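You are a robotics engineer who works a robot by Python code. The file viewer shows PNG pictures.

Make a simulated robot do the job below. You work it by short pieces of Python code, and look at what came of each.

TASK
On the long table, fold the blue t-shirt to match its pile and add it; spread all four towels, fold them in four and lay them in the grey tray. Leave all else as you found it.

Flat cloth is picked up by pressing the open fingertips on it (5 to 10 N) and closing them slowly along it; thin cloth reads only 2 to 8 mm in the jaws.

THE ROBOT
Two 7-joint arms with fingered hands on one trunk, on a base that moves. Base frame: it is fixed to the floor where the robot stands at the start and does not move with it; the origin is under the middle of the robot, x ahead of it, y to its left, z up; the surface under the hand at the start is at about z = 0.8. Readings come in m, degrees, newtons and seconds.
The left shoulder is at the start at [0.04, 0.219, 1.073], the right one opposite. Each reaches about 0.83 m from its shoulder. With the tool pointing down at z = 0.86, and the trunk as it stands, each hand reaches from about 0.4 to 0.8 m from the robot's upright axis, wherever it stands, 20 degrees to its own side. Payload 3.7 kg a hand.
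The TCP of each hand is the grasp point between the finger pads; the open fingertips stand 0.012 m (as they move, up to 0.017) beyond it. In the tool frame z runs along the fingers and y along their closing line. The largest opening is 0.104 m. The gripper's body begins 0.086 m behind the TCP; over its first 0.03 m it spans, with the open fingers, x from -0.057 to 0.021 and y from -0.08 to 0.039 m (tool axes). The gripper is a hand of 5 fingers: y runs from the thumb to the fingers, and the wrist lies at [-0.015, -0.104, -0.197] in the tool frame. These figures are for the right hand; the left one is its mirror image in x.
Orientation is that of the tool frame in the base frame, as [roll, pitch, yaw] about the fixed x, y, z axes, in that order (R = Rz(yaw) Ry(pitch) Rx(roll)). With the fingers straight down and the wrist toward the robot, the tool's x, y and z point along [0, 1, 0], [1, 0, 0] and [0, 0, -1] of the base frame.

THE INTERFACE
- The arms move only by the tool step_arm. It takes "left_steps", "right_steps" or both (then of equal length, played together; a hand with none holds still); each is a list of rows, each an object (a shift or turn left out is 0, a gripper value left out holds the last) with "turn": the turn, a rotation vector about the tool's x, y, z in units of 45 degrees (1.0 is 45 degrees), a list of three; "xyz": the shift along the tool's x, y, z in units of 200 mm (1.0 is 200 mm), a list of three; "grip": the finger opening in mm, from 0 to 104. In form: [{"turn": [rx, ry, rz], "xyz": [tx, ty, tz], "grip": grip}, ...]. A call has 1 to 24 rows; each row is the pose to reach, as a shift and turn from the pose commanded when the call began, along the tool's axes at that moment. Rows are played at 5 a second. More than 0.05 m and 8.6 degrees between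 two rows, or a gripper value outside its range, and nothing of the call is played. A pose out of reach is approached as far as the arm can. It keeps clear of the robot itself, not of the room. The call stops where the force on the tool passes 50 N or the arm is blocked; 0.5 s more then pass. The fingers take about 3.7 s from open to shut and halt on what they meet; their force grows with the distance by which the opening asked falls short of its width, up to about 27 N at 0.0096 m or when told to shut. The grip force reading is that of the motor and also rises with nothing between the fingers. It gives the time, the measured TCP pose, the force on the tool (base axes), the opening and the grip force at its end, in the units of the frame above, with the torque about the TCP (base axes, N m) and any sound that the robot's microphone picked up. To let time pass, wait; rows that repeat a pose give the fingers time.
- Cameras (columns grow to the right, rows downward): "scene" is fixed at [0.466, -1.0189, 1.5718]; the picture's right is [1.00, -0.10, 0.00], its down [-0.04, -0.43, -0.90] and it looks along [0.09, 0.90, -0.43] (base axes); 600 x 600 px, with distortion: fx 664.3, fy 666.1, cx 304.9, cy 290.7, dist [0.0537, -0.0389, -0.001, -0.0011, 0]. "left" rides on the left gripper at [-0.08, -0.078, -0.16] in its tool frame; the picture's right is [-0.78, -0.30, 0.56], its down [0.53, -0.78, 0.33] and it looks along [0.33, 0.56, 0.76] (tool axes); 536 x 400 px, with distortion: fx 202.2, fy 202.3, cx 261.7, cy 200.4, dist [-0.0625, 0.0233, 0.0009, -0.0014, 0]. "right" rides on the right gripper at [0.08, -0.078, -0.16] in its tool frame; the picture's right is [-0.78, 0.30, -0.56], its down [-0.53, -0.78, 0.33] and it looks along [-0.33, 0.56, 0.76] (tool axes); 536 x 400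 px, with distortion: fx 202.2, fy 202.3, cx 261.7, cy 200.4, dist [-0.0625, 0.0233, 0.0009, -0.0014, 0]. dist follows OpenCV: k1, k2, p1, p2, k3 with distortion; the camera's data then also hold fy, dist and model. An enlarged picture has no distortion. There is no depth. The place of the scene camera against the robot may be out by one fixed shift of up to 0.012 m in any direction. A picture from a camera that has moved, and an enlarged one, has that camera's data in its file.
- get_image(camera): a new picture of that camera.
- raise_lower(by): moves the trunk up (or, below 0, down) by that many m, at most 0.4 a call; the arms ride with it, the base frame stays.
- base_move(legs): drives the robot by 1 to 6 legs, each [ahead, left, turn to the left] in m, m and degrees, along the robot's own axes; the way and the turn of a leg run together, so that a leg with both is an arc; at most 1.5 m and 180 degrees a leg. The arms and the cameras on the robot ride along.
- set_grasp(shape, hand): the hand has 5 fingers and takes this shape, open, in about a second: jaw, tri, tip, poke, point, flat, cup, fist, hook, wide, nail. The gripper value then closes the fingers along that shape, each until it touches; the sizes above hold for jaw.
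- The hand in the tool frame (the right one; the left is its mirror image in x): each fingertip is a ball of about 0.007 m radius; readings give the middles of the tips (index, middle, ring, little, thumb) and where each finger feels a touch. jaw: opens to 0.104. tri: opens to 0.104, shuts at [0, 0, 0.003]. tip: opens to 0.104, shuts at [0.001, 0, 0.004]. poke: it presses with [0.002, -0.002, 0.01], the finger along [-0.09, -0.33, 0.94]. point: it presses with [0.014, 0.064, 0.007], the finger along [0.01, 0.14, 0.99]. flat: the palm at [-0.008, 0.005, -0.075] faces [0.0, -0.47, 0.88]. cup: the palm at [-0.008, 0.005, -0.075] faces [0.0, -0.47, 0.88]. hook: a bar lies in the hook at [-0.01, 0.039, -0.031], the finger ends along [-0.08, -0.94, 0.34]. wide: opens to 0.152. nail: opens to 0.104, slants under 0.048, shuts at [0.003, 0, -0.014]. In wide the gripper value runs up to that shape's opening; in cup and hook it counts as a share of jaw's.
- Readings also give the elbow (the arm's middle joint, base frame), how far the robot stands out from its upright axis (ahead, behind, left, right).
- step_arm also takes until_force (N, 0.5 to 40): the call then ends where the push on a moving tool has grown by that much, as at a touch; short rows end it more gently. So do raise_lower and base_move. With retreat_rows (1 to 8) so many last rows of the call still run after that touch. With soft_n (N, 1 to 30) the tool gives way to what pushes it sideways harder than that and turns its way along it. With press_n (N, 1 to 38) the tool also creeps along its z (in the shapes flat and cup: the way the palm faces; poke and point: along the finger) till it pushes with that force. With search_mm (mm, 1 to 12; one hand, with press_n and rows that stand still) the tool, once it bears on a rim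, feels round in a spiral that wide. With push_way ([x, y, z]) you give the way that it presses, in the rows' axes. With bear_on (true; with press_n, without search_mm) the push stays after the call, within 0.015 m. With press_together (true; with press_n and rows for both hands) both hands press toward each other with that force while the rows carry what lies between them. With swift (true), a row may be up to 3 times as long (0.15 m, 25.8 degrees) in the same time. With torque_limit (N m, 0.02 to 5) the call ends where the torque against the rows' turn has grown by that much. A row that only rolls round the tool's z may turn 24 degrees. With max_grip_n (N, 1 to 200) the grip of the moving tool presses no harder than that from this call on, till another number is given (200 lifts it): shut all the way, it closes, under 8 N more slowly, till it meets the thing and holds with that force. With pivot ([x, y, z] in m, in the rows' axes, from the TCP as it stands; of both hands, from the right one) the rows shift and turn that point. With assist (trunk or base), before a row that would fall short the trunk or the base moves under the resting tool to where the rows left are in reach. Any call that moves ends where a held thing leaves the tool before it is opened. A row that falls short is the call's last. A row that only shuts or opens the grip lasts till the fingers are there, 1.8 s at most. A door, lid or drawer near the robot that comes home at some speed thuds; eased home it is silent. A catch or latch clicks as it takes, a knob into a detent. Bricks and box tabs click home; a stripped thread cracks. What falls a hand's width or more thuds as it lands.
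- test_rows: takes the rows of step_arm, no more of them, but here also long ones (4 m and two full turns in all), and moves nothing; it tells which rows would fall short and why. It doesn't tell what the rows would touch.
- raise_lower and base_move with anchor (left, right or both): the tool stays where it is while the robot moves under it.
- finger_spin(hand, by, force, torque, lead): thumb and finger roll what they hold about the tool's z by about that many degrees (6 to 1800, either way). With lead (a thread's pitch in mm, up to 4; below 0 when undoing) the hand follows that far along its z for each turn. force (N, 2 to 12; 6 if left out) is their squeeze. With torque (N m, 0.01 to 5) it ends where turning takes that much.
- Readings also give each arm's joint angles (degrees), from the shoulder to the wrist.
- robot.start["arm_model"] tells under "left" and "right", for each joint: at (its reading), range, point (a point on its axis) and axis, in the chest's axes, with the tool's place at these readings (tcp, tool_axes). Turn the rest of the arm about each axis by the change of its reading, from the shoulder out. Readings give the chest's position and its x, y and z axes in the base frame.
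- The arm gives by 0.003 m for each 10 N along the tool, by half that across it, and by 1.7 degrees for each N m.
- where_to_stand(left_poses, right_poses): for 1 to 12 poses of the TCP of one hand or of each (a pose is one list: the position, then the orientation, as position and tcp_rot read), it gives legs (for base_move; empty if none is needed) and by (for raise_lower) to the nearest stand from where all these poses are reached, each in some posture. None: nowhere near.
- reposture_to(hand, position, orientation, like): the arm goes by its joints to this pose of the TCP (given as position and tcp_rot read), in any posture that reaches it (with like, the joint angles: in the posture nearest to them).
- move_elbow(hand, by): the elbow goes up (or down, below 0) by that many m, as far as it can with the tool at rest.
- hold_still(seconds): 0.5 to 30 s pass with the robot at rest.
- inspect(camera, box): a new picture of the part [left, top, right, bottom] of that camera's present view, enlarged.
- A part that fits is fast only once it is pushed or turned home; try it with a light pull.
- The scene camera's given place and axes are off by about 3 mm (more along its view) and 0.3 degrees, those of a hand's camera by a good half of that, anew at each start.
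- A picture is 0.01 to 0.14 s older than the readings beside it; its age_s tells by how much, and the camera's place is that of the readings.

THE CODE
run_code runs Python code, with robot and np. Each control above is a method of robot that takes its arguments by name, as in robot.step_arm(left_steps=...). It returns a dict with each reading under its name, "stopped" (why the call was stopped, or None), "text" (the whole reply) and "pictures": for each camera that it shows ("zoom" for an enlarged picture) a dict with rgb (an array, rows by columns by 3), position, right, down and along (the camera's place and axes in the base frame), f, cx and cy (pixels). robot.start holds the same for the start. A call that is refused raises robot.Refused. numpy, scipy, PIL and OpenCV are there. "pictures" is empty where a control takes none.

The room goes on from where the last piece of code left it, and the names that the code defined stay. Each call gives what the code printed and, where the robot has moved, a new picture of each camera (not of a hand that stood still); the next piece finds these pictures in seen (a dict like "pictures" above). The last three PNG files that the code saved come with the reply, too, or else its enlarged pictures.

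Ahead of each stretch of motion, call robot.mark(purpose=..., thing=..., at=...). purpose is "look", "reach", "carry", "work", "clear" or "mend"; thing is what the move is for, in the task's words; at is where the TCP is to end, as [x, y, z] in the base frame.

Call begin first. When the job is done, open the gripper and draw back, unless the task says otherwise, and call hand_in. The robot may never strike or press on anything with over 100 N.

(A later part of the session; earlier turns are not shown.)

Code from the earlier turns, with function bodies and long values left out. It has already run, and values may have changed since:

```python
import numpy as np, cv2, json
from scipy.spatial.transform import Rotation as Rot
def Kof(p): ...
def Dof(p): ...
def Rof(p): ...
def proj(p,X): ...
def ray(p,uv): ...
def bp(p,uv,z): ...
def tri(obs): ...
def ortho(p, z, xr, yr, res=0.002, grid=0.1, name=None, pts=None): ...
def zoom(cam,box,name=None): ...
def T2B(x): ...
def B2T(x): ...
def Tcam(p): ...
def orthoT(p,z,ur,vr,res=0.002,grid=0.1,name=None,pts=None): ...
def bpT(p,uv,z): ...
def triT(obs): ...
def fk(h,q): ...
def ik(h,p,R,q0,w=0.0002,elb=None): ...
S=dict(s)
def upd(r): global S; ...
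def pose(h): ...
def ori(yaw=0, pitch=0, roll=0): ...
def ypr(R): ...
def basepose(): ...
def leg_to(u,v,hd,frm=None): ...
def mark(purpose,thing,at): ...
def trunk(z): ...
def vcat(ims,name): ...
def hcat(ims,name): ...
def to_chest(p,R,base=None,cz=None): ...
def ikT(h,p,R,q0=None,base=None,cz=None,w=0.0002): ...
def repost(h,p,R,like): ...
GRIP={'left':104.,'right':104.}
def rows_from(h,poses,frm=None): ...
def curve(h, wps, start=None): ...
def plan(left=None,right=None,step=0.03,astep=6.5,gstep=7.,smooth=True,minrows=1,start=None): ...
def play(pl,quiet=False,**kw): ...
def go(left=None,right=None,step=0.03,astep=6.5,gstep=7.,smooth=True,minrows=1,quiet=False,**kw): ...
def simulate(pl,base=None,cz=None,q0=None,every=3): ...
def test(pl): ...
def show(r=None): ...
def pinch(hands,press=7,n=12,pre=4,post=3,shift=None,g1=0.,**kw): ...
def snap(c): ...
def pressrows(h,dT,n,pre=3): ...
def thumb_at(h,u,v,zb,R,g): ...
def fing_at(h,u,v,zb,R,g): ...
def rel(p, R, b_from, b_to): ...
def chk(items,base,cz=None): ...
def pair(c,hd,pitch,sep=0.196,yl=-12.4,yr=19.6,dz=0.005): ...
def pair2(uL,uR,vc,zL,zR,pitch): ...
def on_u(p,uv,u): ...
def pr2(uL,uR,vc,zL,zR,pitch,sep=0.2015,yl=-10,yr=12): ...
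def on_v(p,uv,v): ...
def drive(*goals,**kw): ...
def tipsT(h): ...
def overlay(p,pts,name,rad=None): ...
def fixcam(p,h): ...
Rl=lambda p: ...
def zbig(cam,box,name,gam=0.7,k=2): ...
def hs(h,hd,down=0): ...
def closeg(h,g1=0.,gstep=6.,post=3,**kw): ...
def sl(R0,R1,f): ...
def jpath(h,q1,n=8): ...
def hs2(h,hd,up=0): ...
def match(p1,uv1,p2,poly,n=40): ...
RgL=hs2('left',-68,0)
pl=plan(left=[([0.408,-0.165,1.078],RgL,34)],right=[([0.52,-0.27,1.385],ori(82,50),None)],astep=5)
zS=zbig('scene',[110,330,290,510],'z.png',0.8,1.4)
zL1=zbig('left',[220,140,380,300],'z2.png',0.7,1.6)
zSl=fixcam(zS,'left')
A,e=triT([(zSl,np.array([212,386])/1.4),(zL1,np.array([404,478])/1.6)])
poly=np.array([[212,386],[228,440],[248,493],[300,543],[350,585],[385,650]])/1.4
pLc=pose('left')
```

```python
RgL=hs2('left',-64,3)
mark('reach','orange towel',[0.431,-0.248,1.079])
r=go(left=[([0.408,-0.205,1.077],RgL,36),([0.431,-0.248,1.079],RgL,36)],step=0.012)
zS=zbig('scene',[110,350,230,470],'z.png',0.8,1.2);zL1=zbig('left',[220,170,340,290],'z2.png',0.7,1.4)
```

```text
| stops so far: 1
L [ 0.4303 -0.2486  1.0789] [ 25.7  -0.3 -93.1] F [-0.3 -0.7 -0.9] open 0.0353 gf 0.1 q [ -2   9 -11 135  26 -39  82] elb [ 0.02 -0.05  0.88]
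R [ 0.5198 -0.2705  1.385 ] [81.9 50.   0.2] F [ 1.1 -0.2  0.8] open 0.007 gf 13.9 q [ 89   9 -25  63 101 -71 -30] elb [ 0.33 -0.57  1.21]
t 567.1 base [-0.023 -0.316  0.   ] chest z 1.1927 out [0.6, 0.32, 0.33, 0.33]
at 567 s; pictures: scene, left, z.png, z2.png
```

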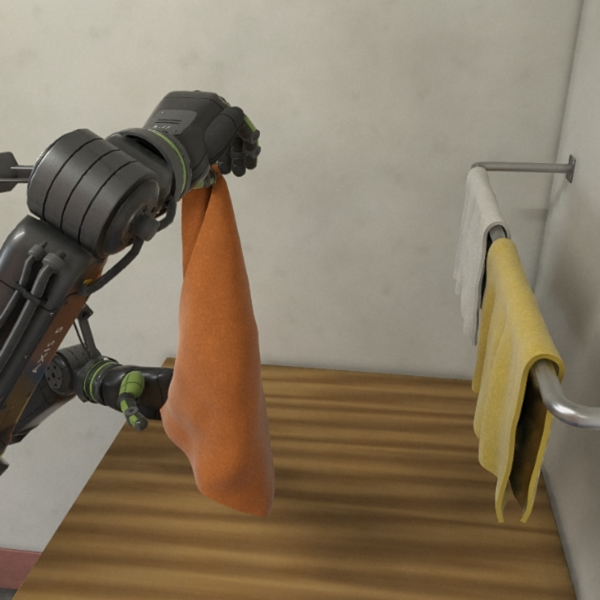

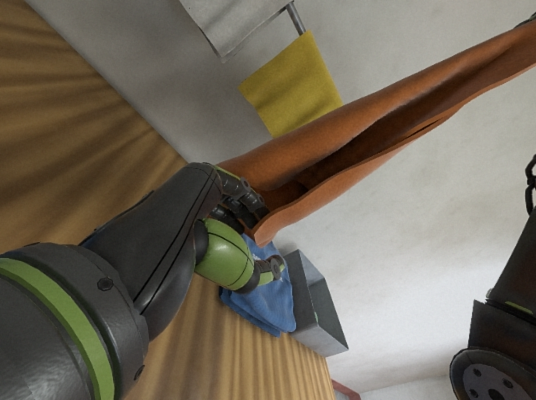

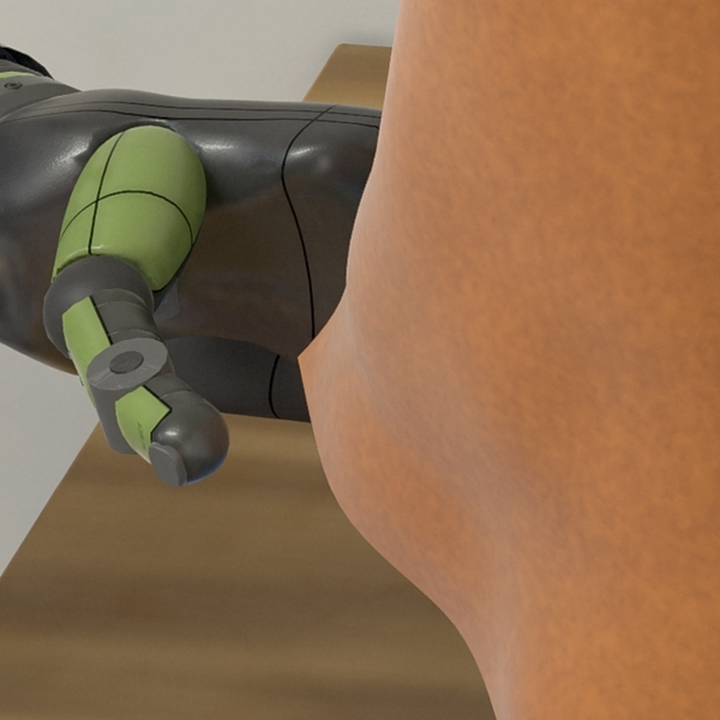

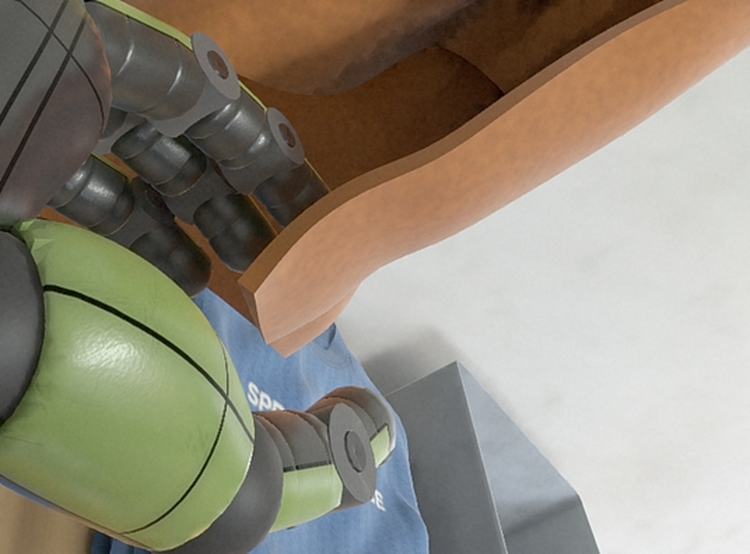

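```python
r=closeg('left',max_grip_n=14);show(r)
def orl(yaw,pitch,lean): return Rot.from_euler('y',-lean,degrees=True).as_matrix()@ori(yaw,pitch)
for y,p,l in [(125,20,20),(140,20,25),(150,15,25),(140,20,35)]:
    print(y,p,l)
    q=np.array(S['right_joint angles'])
    for P_ in ([0.52,-0.39,1.12],[0.50,-0.39,1.03],[0.40,-0.39,0.92],[0.30,-0.39,0.83]):
        q,e,a,pts=ikT('right',np.array(P_),orl(y,p,l),q);print('  ',np.round(q).astype(int),'elb',np.round(pts[3],2),'wr',np.round(pts[5],2),round(e,3),round(a,1))
```

```text
| left_mean force: [-0.54, -0.38, -1.09]
  | right_mean force: [0.99, -0.61, 0.83]
  | stops so far: 1
L [ 0.4303 -0.2486  1.0787] [ 25.7  -0.3 -93. ] F [-0.3 -0.3 -1.1] open 0.0091 gf 13.5 q [ -2   9 -11 135  26 -39  82] elb [ 0.02 -0.05  0.88]
R [ 0.5199 -0.2706  1.3849] [82.  50.   0.2] F [ 1.  -0.4  0.6] open 0.007 gf 13.7 q [ 89   9 -25  63 101 -71 -30] elb [ 0.33 -0.57  1.21]
t 571.2 base [-0.023 -0.316  0.   ] chest z 1.1927 out [0.6, 0.32, 0.33, 0.33]
125 20 20
   [  82   16  -41   54  103 -108  -88] elb [ 0.32 -0.61  1.16] wr [ 0.57 -0.52  1.3 ] 0.0 0.0
   [  69   21  -42   66  101 -101  -89] elb [ 0.3  -0.63  1.1 ] wr [ 0.55 -0.52  1.21] 0.0 0.0
   [ 46  32 -43  95  97 -89 -85] elb [ 0.23 -0.69  1.01] wr [ 0.45 -0.52  1.1 ] 0.0 0.0
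   [ 27  40 -46 110  89 -77 -87] elb [ 0.14 -0.73  0.97] wr [ 0.35 -0.52  1.01] 0.0 0.0
140 20 25
   [  88   12  -49   46  103 -114 -103] elb [ 0.33 -0.58  1.19] wr [ 0.58 -0.49  1.31] 0.0 0.0
   [  75   18  -50   61  101 -107 -102] elb [ 0.32 -0.62  1.13] wr [ 0.56 -0.49  1.22] 0.0 0.0
   [ 54  30 -52  92  98 -94 -94] elb [ 0.25 -0.68  1.04] wr [ 0.46 -0.49  1.11] 0.0 0.0
   [ 37  38 -56 109  89 -82 -92] elb [ 0.18 -0.72  0.99] wr [ 0.36 -0.49  1.02] 0.0 0.0
150 15 25
   [  93   11  -62   44  106 -115 -111] elb [ 0.33 -0.57  1.22] wr [ 0.58 -0.45  1.33] 0.0 0.0
   [  82   18  -63   61  104 -106 -108] elb [ 0.32 -0.61  1.16] wr [ 0.56 -0.45  1.24] 0.0 0.0
   [ 64  31 -66  92 100 -92 -97] elb [ 0.28 -0.68  1.08] wr [ 0.46 -0.45  1.13] 0.0 0.0
   [ 50  38 -71 110  89 -80 -91] elb [ 0.22 -0.71  1.03] wr [ 0.36 -0.45  1.04] 0.0 0.0
140 20 35
   [  84   17  -46   61   98 -109 -101] elb [ 0.33 -0.61  1.17] wr [ 0.55 -0.49  1.32] 0.0 0.0
   [  71   22  -48   74   95 -102 -101] elb [ 0.31 -0.64  1.11] wr [ 0.53 -0.49  1.23] 0.0 0.0
   [ 51  33 -50 101  90 -90 -94] elb [ 0.24 -0.69  1.03] wr [ 0.43 -0.49  1.12] 0.0 0.0
   [ 33  41 -54 117  79 -78 -92] elb [ 0.17 -0.73  0.99] wr [ 0.33 -0.49  1.03] 0.0 0.0
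at 571 s; pictures: scene, left
```

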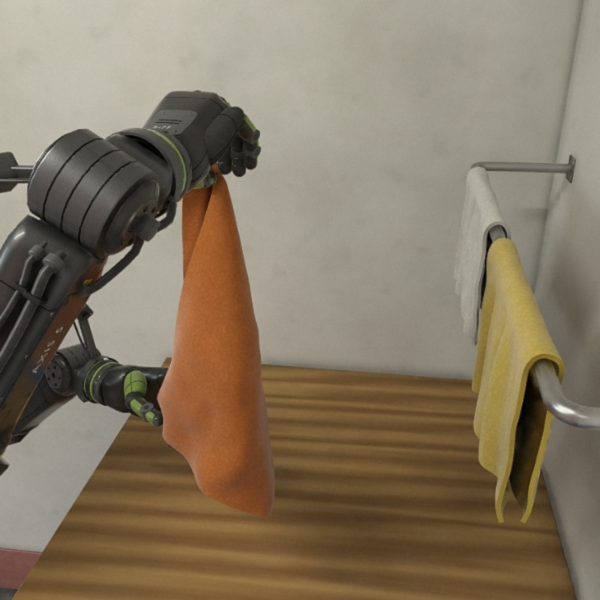

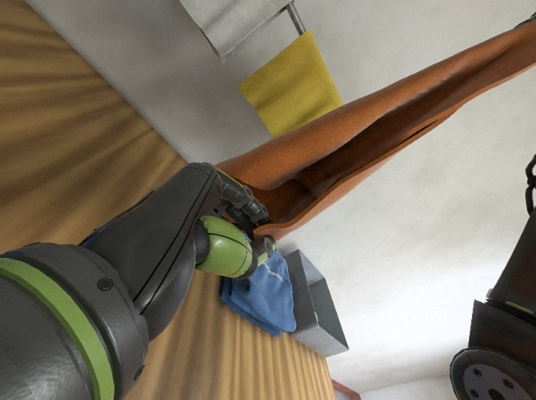

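```python
RL0=pose('left')[1];RL1=ori(-8,30);RR0=pose('right')[1];RR1=orl(135,22,32)
pl=plan(left=[([0.47,-0.15,1.095],sl(RL0,RL1,0.38),None),([0.51,-0.092,1.115],sl(RL0,RL1,0.72),None),([0.53,-0.068,1.135],RL1,None)],
        right=[([0.52,-0.315,1.355],sl(RR0,RR1,0.3),None),([0.52,-0.372,1.26],sl(RR0,RR1,0.65),None),([0.52,-0.388,1.13],RR1,None)],step=0.022,astep=5)
print(np.round([np.linalg.norm(a[0]-b_[0]) for a,b_ in zip(pl['left'],pl['right'])],3))
simulate(pl,every=5);test(pl)
```

```text
[0.319 0.317 0.316 0.314 0.313 0.312 0.311 0.312 0.313 0.313 0.314 0.316 0.315 0.315 0.315 0.315 0.316 0.318 0.319 0.32 ]
l 0 [ 0.434 -0.238  1.08 ] [  0  13  -9 135  27 -41  81] elb [ 0.03 -0.03  0.88] 
l 5 [ 0.457 -0.178  1.089] [  9  31  -4 134  37 -49  75] elb [0.08 0.06 0.93] 
l 10 [ 0.496 -0.11   1.107] [ 26  47  -8 126  45 -60  58] elb [0.13 0.13 1.01] 
l 15 [ 0.522 -0.076  1.125] [ 43  50 -18 121  43 -70  41] elb [0.17 0.14 1.05] 
l 19 [ 0.53  -0.068  1.135] [ 50  50 -24 120  39 -75  34] elb [0.19 0.14 1.07] 
r 0 [ 0.52  -0.274  1.385] [ 90   8 -25  60 102 -73 -33] elb [ 0.33 -0.57  1.21] 
r 5 [ 0.52  -0.299  1.369] [ 95   8 -24  49 105 -85 -47] elb [ 0.33 -0.57  1.24] 
r 10 [ 0.52  -0.354  1.304] [  97   10  -29   40  107 -103  -70] elb [ 0.33 -0.58  1.25] 
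r 15 [ 0.52  -0.383  1.197] [  89   13  -36   50  102 -111  -89] elb [ 0.33 -0.59  1.2 ] 
r 19 [ 0.52  -0.388  1.13 ] [  83   15  -41   58   98 -111  -97] elb [ 0.33 -0.6   1.17] 
every row is in reach
left fingertips at the last pose, as now bent (base frame): [[0.507, -0.201, 1.138], [0.512, -0.185, 1.138], [0.514, -0.169, 1.139], [0.516, -0.152, 1.151], [0.494, -0.191, 1.132]]
right fingertips at the last pose, as now bent (base frame): [[0.404, -0.493, 1.123], [0.418, -0.486, 1.131], [0.431, -0.48, 1.14], [0.437, -0.473, 1.156], [0.414, -0.504, 1.128]]
at 571 s; pictures: scene
```

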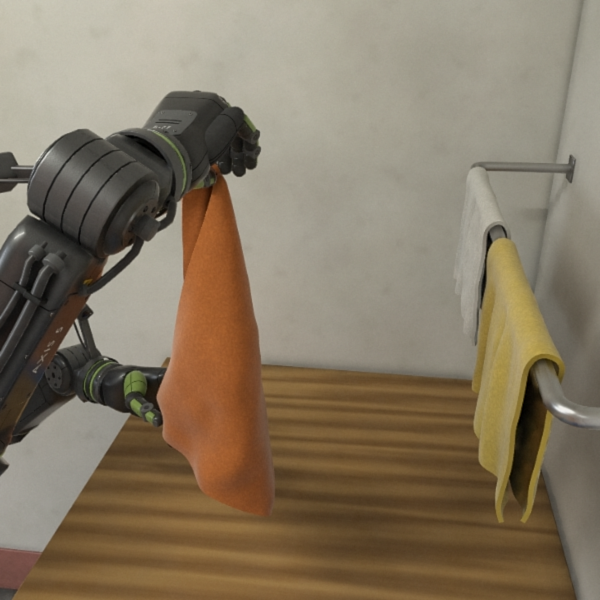

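```python
mark('work','orange towel',[0.52,-0.388,1.13])
r=play(pl)
pL=snap('left');pR=snap('right')
zS=zbig('scene',[120,280,420,600],'z.png',0.8,1.2)
```

```text
| stops so far: 1
L [ 0.5294 -0.0674  1.1353] [-8.1 30.2  0.3] F [-0.2 -1.4 -0.4] open 0.0053 gf 13.8 q [ 51  52 -27 121  40 -74  36] elb [0.19 0.15 1.08]
R [ 0.5204 -0.3874  1.1303] [138.7  -1.7 -22.2] F [0.9 0.7 1.4] open 0.0042 gf 14.1 q [  86   19  -50   60  106 -106  -97] elb [ 0.32 -0.62  1.18]
t 575.9 base [-0.023 -0.316  0.   ] chest z 1.1924 out [0.63, 0.32, 0.54, 0.39]
at 576 s; pictures: scene, right, left, z.png
```

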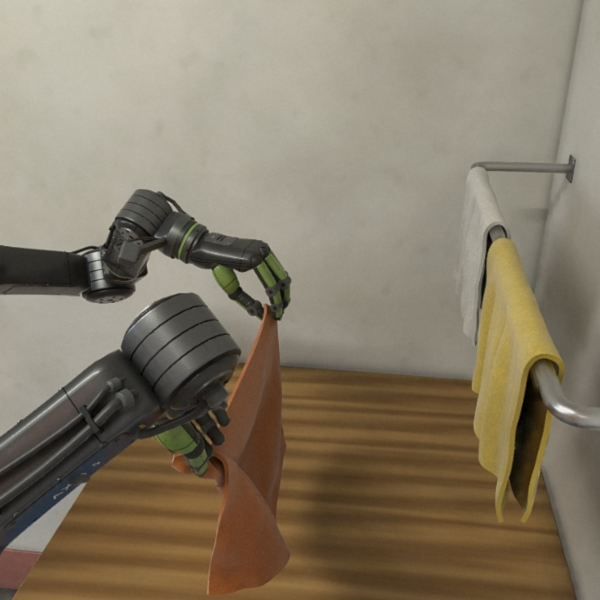

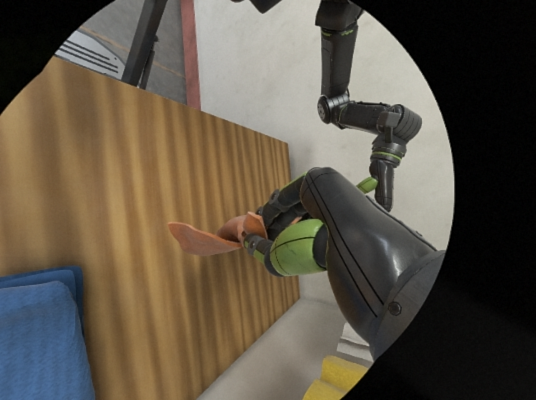

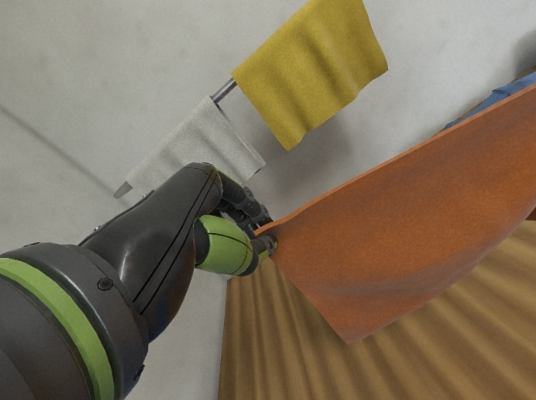

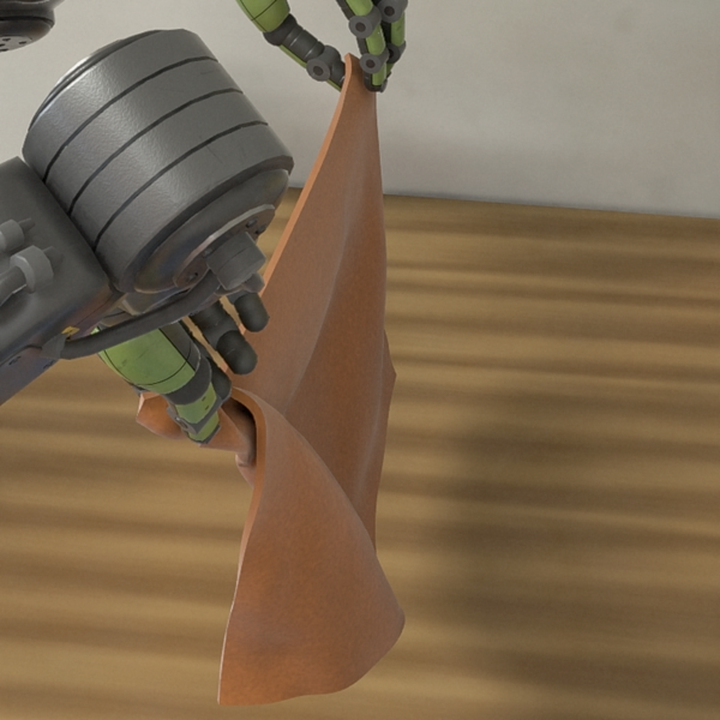

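```python
zR=zbig('right',[150,170,310,300],'z.png',0.7,1.6);zS=zbig('scene',[150,420,310,600],'z2.png',0.8,1.3);zL=zbig('left',[330,40,536,360],'z3.png',0.7,1.3)
```

```text
at 579 s; pictures: z.png, z2.png, z3.png
```

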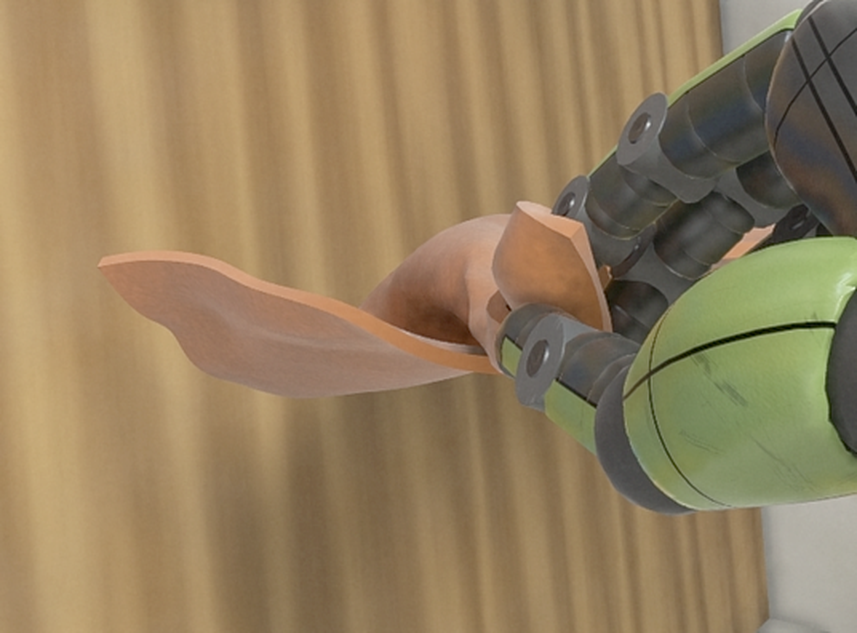

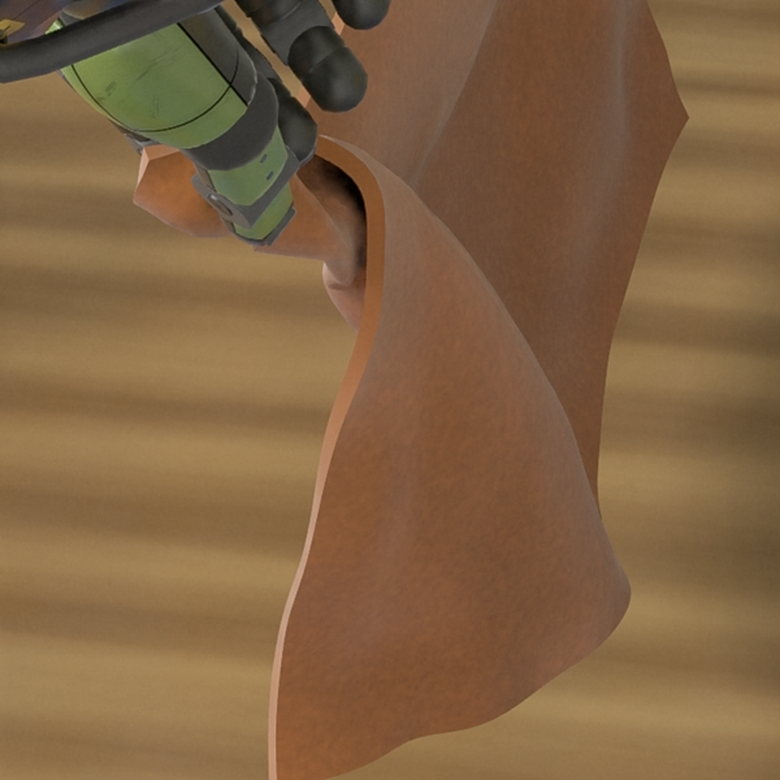

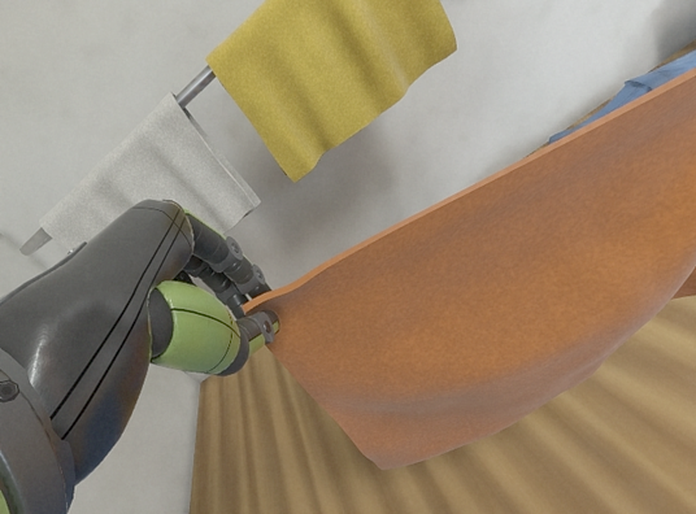

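```python
zR=zbig('right',[205,195,295,265],'z.png',0.55,2);zS=zbig('scene',[160,425,260,525],'z2.png',0.6,1.6)
print(tipsT('right'));print(np.round(pose('right')[1],2), B2T(zR['position']))
```

```text
[[ 0.5091 -0.3824  1.1236]
 [ 0.523  -0.3757  1.1326]
 [ 0.5331 -0.3654  1.141 ]
 [ 0.5385 -0.3581  1.1572]
 [ 0.5209 -0.3933  1.1282]]
[[-0.6  -0.75  0.27]
 [-0.7   0.66  0.27]
 [-0.38 -0.03 -0.93]] [ 0.4869 -0.5381  1.2519]
at 579 s; pictures: z.png, z2.png
```

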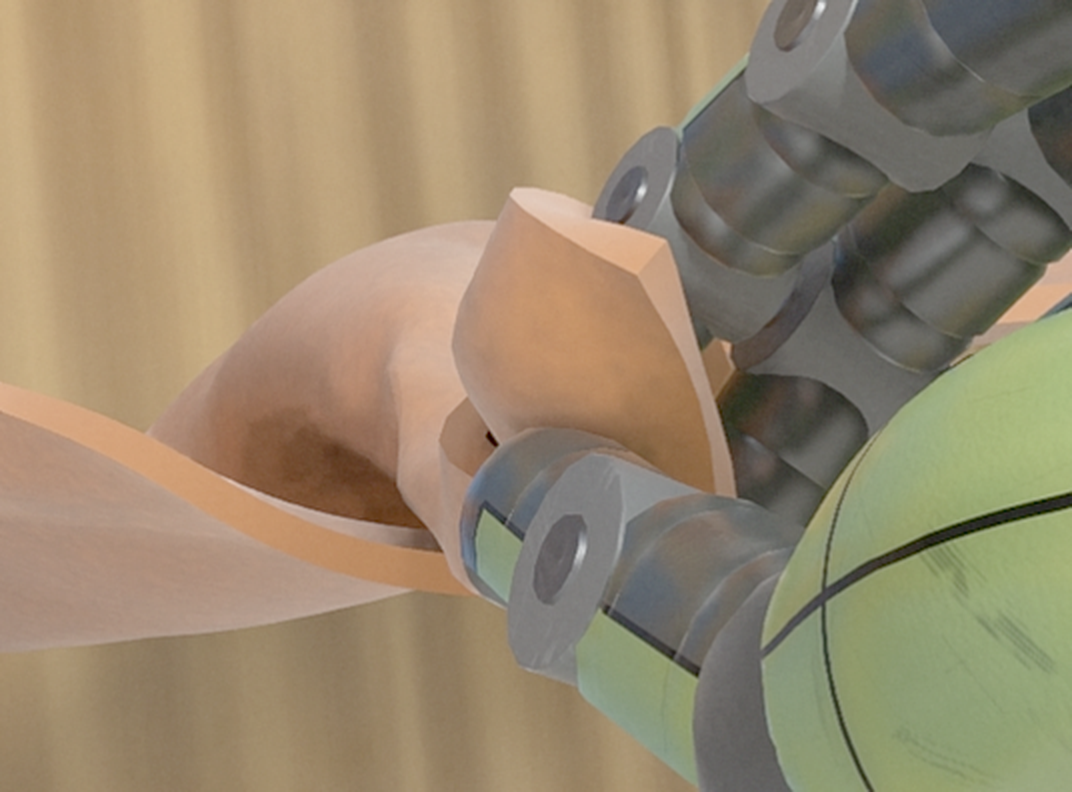

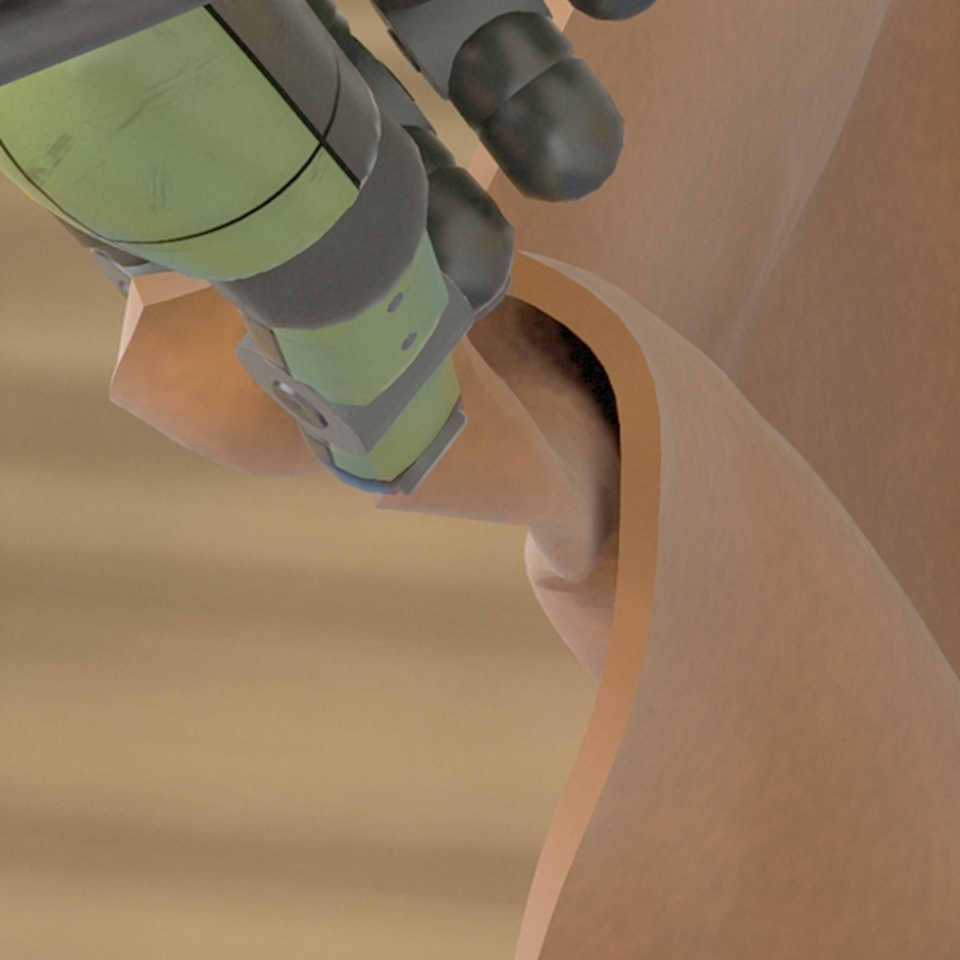

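```python
Wl=[(0.57,1.10,30),(0.555,1.045,30),(0.50,0.97,30),(0.43,0.90,30),(0.37,0.85,30),(0.34,0.83,30)]
Wr=[(0.56,1.095,38),(0.548,1.04,36),(0.495,0.965,33),(0.425,0.895,30),(0.365,0.845,28),(0.335,0.825,28)]
pl=plan(left=[([u,-0.068,z],ori(-8,p),None) for u,z,p in Wl],right=[([u,-0.386,z],orl(135,22,l),None) for u,z,l in Wr],step=0.02)
simulate(pl,every=4);test(pl)
```

```text
l 0 [ 0.545 -0.068  1.128] [ 51  50 -28 117  39 -72  34] elb [0.19 0.14 1.07] 
l 4 [ 0.567 -0.068  1.08 ] [ 46  49 -30 113  34 -64  34] elb [0.19 0.14 1.05] 
l 8 [ 0.523 -0.068  0.997] [ 29  54 -29 121  22 -55  43] elb [0.13 0.16 1.03] 
l 12 [ 0.451 -0.068  0.92 ] [  7  60 -28 129   2 -46  59] elb [0.05 0.18 1.03] 
l 16 [ 0.387 -0.068  0.863] [-10  64 -30 131 -23 -43  78] elb [0.01 0.18 1.04] 
l 20 [ 0.34  -0.068  0.83 ] [-22  64 -30 131 -40 -42  89] elb [-0.02  0.18  1.05] 
r 0 [ 0.535 -0.387  1.123] [  87   17  -51   54  104 -105 -102] elb [ 0.33 -0.61  1.19] 
r 4 [ 0.557 -0.386  1.075] [  83   17  -53   53  100 -100 -109] elb [ 0.32 -0.61  1.17] 
r 8 [ 0.518 -0.386  0.992] [  71   23  -54   67  100  -94 -106] elb [ 0.3  -0.64  1.11] 
r 12 [ 0.446 -0.386  0.915] [  58   30  -56   85   99  -87 -100] elb [ 0.26 -0.68  1.05] 
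r 16 [ 0.382 -0.386  0.858] [ 48  36 -58  96  96 -80 -98] elb [ 0.22 -0.7   1.02] 
r 20 [ 0.335 -0.386  0.825] [ 41  39 -60 104  93 -75 -96] elb [ 0.19 -0.72  1.01] 
every row is in reach
left fingertips at the last pose, as now bent (base frame): [[0.322, -0.157, 0.832], [0.326, -0.141, 0.832], [0.328, -0.124, 0.833], [0.329, -0.109, 0.844], [0.31, -0.148, 0.826]]
right fingertips at the last pose, as now bent (base frame): [[0.224, -0.449, 0.819], [0.24, -0.445, 0.826], [0.252, -0.438, 0.833], [0.26, -0.431, 0.85], [0.233, -0.462, 0.822]]
at 579 s; pictures: scene
```

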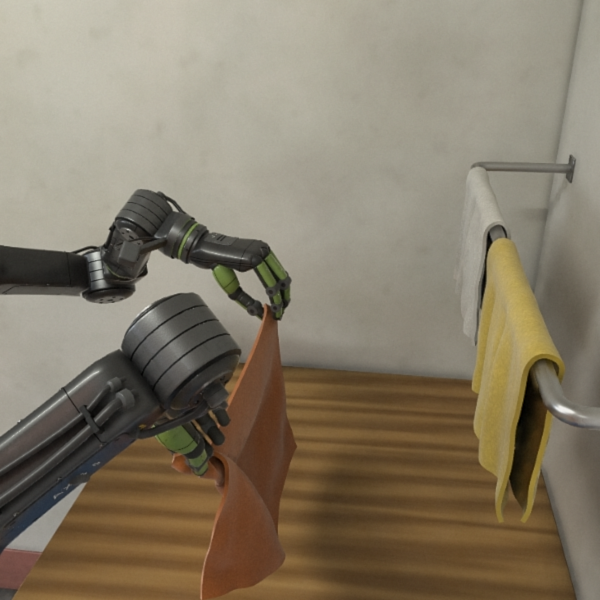

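```python
mark('work','orange towel',[0.335,-0.386,0.825])
r=play(pl)
pL=snap('left');pR=snap('right')
zR=zbig('right',[130,140,350,360],'z.png',0.7,1.4)
```

```text
| stops so far: 1
L [ 0.3395 -0.0694  0.8307] [-8.3 30.   0.2] F [ 0.1 -0.7  0.1] open 0.0046 gf 13.9 q [-32  48 -12 132 -26 -32  63] elb [-0.08  0.14  1.  ]
R [ 0.3353 -0.3886  0.8247] [139.1   0.8 -19.2] F [1.4 0.5 2. ] open 0.0042 gf 14.1 q [ 40  40 -58 104  92 -76 -96] elb [ 0.19 -0.72  1.  ]
t 584.1 base [-0.023 -0.316  0.   ] chest z 1.1922 out [0.46, 0.32, 0.53, 0.48]
at 584 s; pictures: scene, right, left, z.png
```

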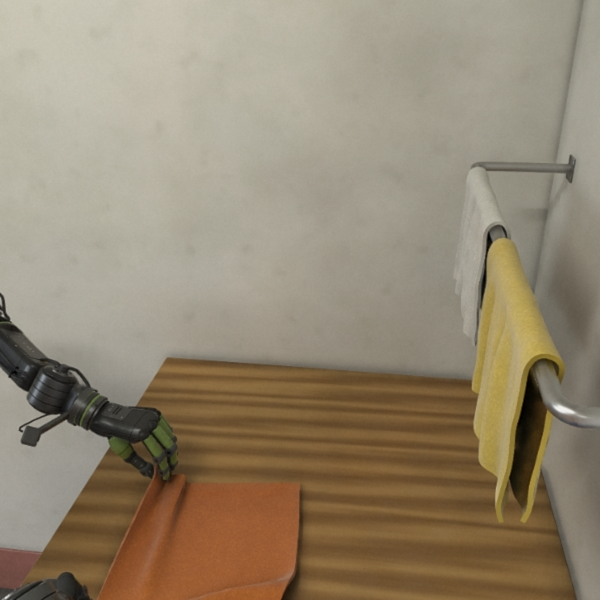

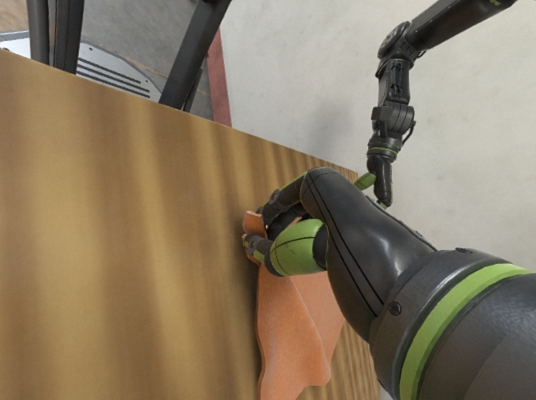

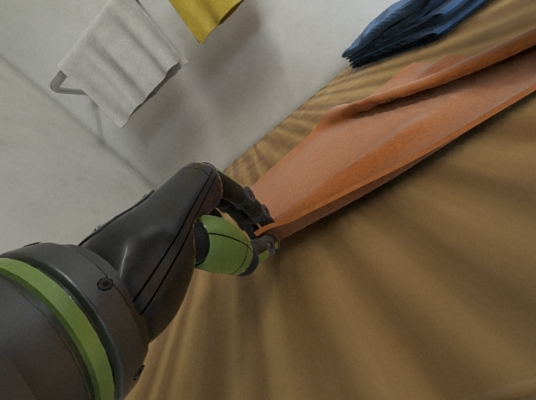

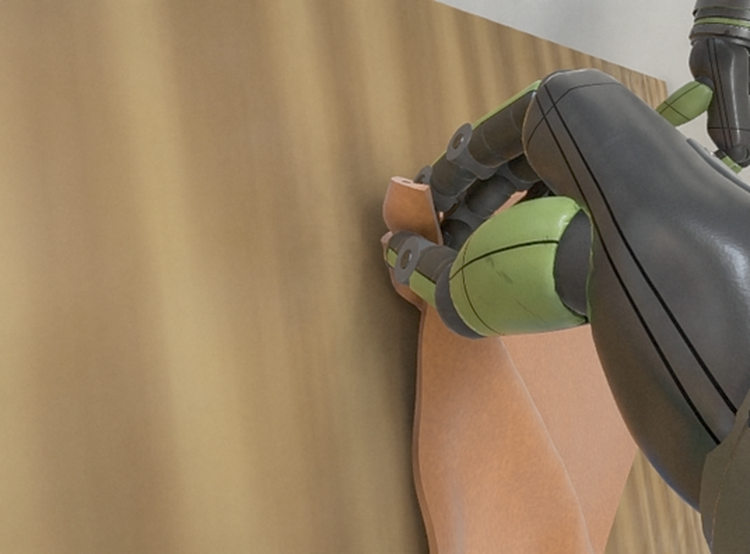

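```python
mark('clear','orange towel',[0.33,-0.40,0.87])
GRIP['right']=5.
p,R=pose('right')
r=go(right=[(p+[0,0,0.004],R,28),(p+[-0.005,-0.008,0.03],R,40)],step=0.012,gstep=5,max_grip_n=200,quiet=True)
zR=zbig('right',[130,140,350,360],'z.png',0.7,1.2)
```

```text
at 587 s; pictures: scene, right, z.png
```

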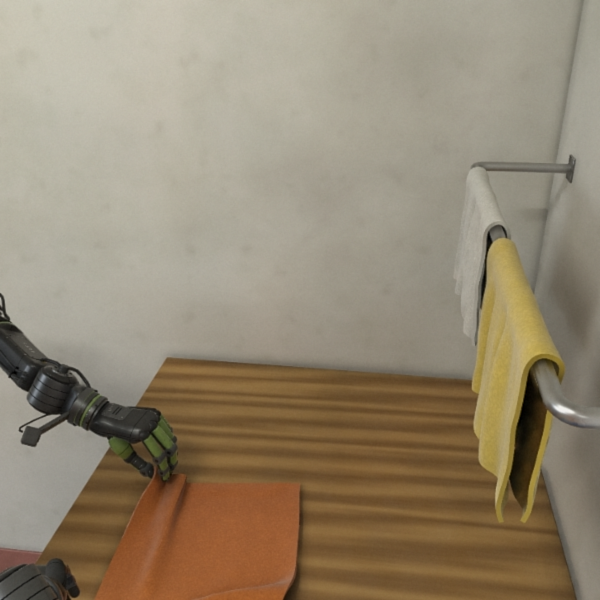

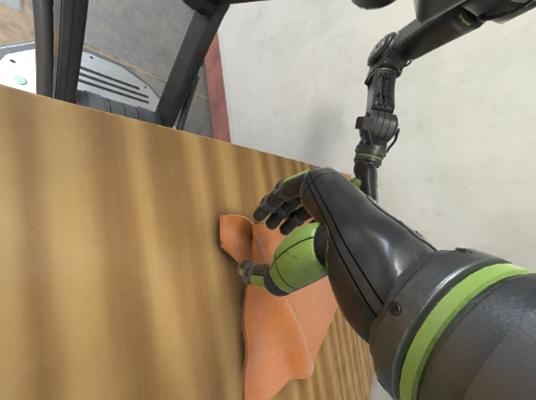

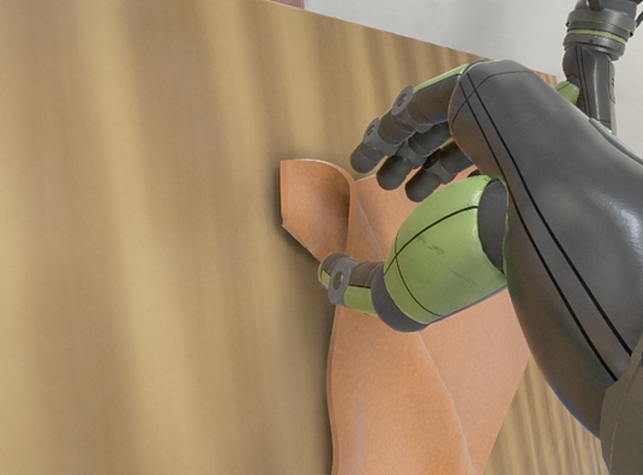

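```python
mark('reach','orange towel',[0.47,-0.39,0.98])
r=go(right=[([0.38,-0.40,0.93],ori(100,0),42),([0.47,-0.39,0.98],ori(55,0),44)])
pR=snap('right');orthoT(pR,0.797,(0.25,0.65),(-0.48,0.02),0.0006,0.05,'o1.png')
```

```text
| stops so far: 1
L [ 0.3398 -0.0692  0.8303] [-8.3 30.   0.2] F [-0.3 -0.3  0.3] open 0.0046 gf 14.3 q [-32  48 -12 132 -26 -32  63] elb [-0.08  0.14  1.  ]
R [ 0.4705 -0.3904  0.9799] [55.5 -0.1  0.2] F [0.6 1.1 0.4] open 0.043 gf 0.0 q [ 61  36 -54 104  70 -75   2] elb [ 0.26 -0.7   1.07]
t 591.2 base [-0.023 -0.316  0.   ] chest z 1.1921 out [0.56, 0.32, 0.53, 0.47]
at 591 s; pictures: scene, right, o1.png
```

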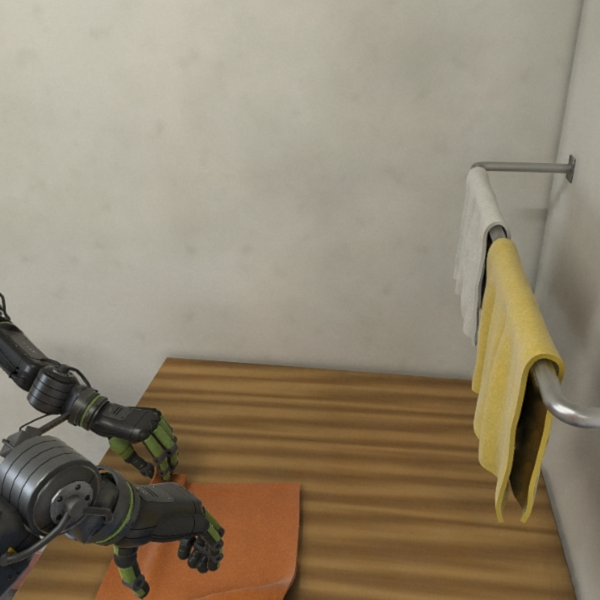

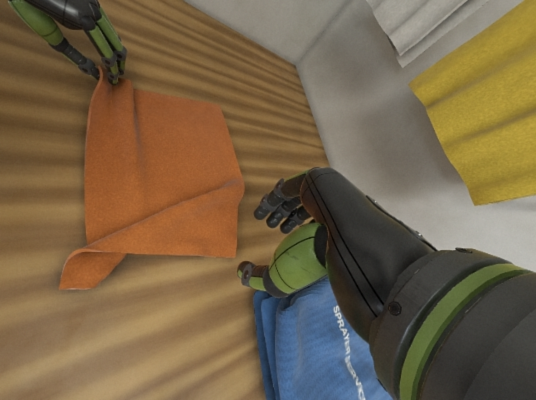

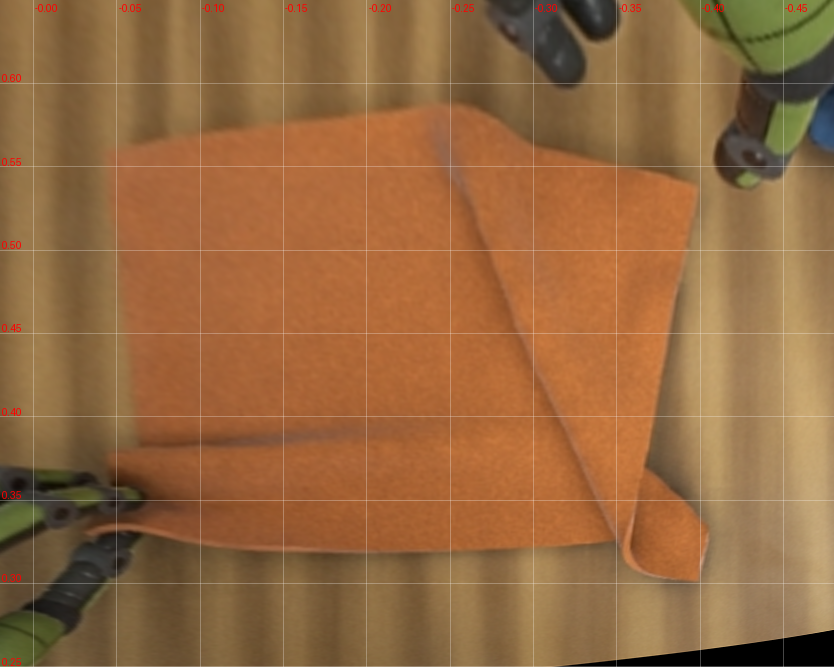

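```python
Rs=ori(92,-15)
pa=fing_at('right',0.362,-0.278,0.800,Rs,6);pb=fing_at('right',0.357,-0.425,0.7995,Rs,6)
mark('work','orange towel',pb)
r=go(right=[([0.385,-0.30,0.89],ori(84,-10),20),(pa+[0,0.004,0.022],Rs,6),(pa,Rs,6)],step=0.022,gstep=5.5,quiet=True)
r=go(right=[(pb,Rs,None)],step=0.012)
r=go(right=[(pb+[0.02,-0.012,0.04],ori(85,-10),14),([0.43,-0.43,0.95],ori(55,0),40)],quiet=True)
pR=snap('right');orthoT(pR,0.797,(0.25,0.65),(-0.48,0.02),0.0006,0.05,'o1.png')
```

```text
| stops so far: 1
L [ 0.3394 -0.0694  0.8305] [-8.3 30.   0.2] F [-0.4 -0.2 -0.1] open 0.0046 gf 13.8 q [-32  48 -12 132 -26 -32  63] elb [-0.08  0.14  1.  ]
R [ 0.3552 -0.4345  0.8135] [ 92.2 -14.7   0.1] F [1.  0.8 1.3] open 0.0063 gf 0.2 q [ 50  42 -71 108  73 -71 -33] elb [ 0.21 -0.73  1.04]
t 596.9 base [-0.023 -0.316  0.   ] chest z 1.1918 out [0.44, 0.32, 0.53, 0.49]
at 599 s; pictures: scene, right, o1.png
```

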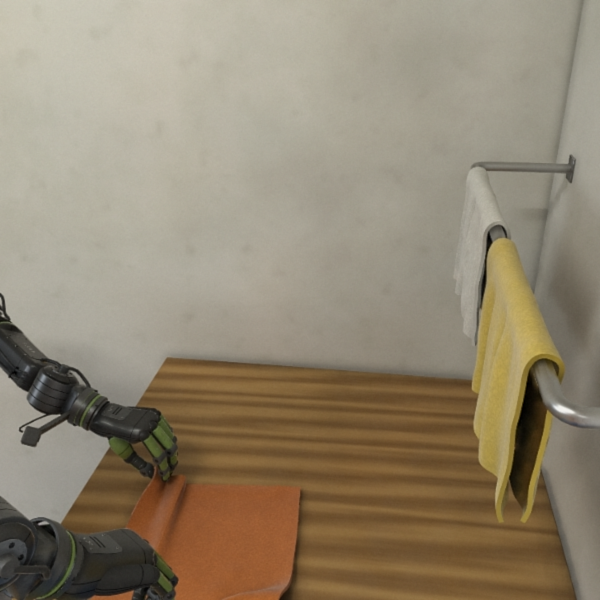

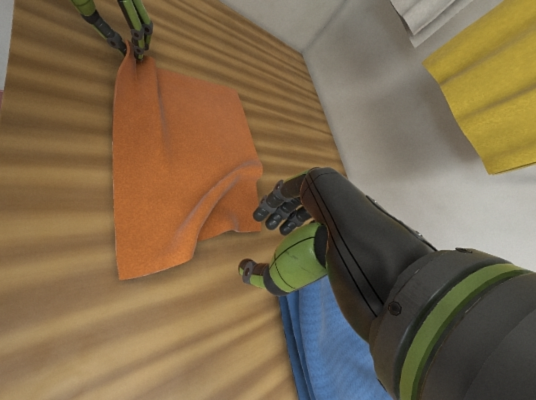

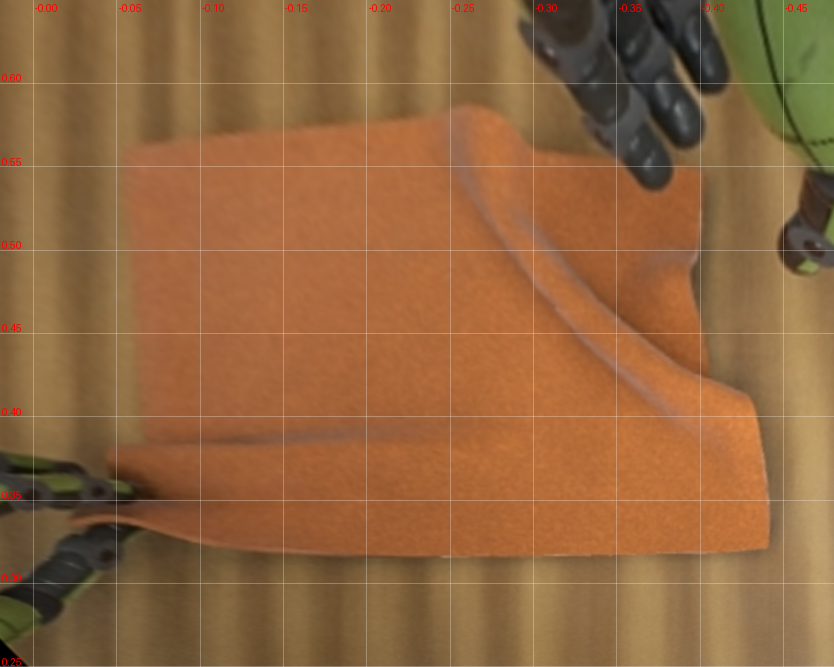

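```python
Rs=ori(62,-10)
pa=fing_at('right',0.527,-0.358,0.800,Rs,14)
mark('work','orange towel',pa+[0.04,-0.042,0])
r=go(right=[(pa+[-0.012,-0.008,0.04],Rs,16),(pa,Rs,14)],step=0.022,gstep=5.5,quiet=True)
rows,pw=pressrows('right',[0.040,-0.040,0],8,pre=4)
r=upd(robot.step_arm(right_steps=rows,press_n=3,push_way=pw));show(r)
pR=snap('right');orthoT(pR,0.797,(0.25,0.65),(-0.48,0.02),0.0006,0.05,'o1.png')
```

```text
| stops so far: 1
L [ 0.3395 -0.069   0.8301] [-8.3 30.   0.2] F [-0.3 -0.2  0. ] open 0.0046 gf 14.4 q [-32  48 -12 132 -26 -32  63] elb [-0.08  0.14  1.  ]
R [ 0.5582 -0.4075  0.8089] [62.5 -9.6  0.2] F [0.2 2.1 3.5] open 0.014 gf 0.0 q [ 60  20 -64  59  73 -63 -33] elb [ 0.29 -0.63  1.05]
t 603.6 base [-0.023 -0.316  0.   ] chest z 1.1927 out [0.66, 0.32, 0.53, 0.39]
at 604 s; pictures: scene, right, o1.png
```

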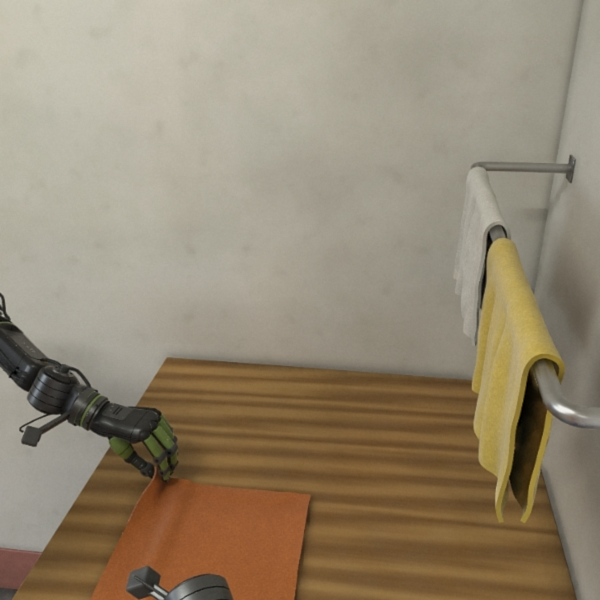

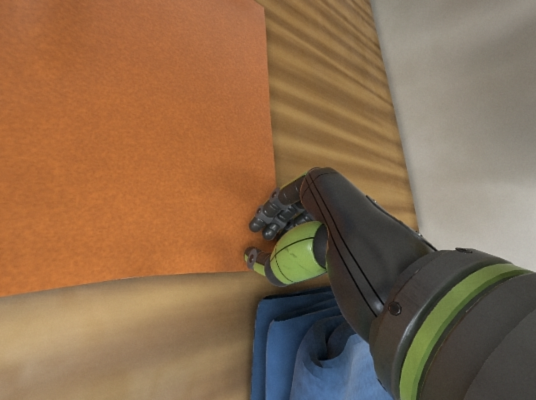

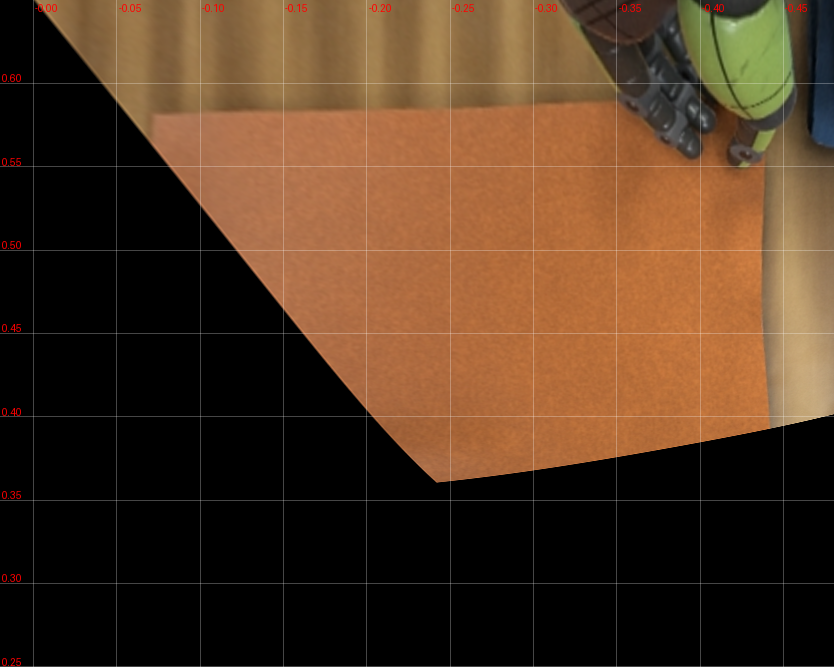

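```python
mark('clear','orange towel',[0.45,-0.405,0.93])
GRIP['left']=5.
r=go(left=[([0.337,-0.069,0.833],ori(-8,30),26),([0.322,-0.066,0.86],ori(-8,26),40),([0.37,-0.075,0.915],ori(-8,14),52),([0.45,-0.09,0.93],ori(-8,0),60)],
     right=[([0.556,-0.405,0.84],ori(60,-9),26),([0.535,-0.403,0.885],ori(48,-6),40),([0.49,-0.404,0.92],ori(28,-3),52),([0.45,-0.405,0.93],ori(8,0),60)],step=0.02,gstep=5.5,max_grip_n=200)
r=upd(robot.hold_still(seconds=0.5))
pL=snap('left');pR=snap('right')
I1=orthoT(pL,0.803,(0.25,0.65),(-0.47,0.02),0.0008,0.05);I2=orthoT(pR,0.796,(0.25,0.65),(-0.49,0.0),0.0008,0.05);hcat([I1,I2],'o1.png')
```

```text
| stops so far: 1
L [ 0.4499 -0.0897  0.9304] [-7.8  0.1 -0.6] F [-0.2 -0.4 -0.1] open 0.0584 gf 0.0 q [ 33  47 -32 120  40 -85  36] elb [0.15 0.13 1.01]
R [ 0.4496 -0.4043  0.9299] [ 7.6  0.2 -0.1] F [ 0.   1.1 -0.6] open 0.0602 gf 0.0 q [ 54  34 -62 118  33 -91  60] elb [ 0.25 -0.7   1.04]
t 607.2 base [-0.023 -0.316  0.   ] chest z 1.1926 out [0.54, 0.32, 0.52, 0.46]
at 608 s; pictures: scene, right, left, o1.png
```

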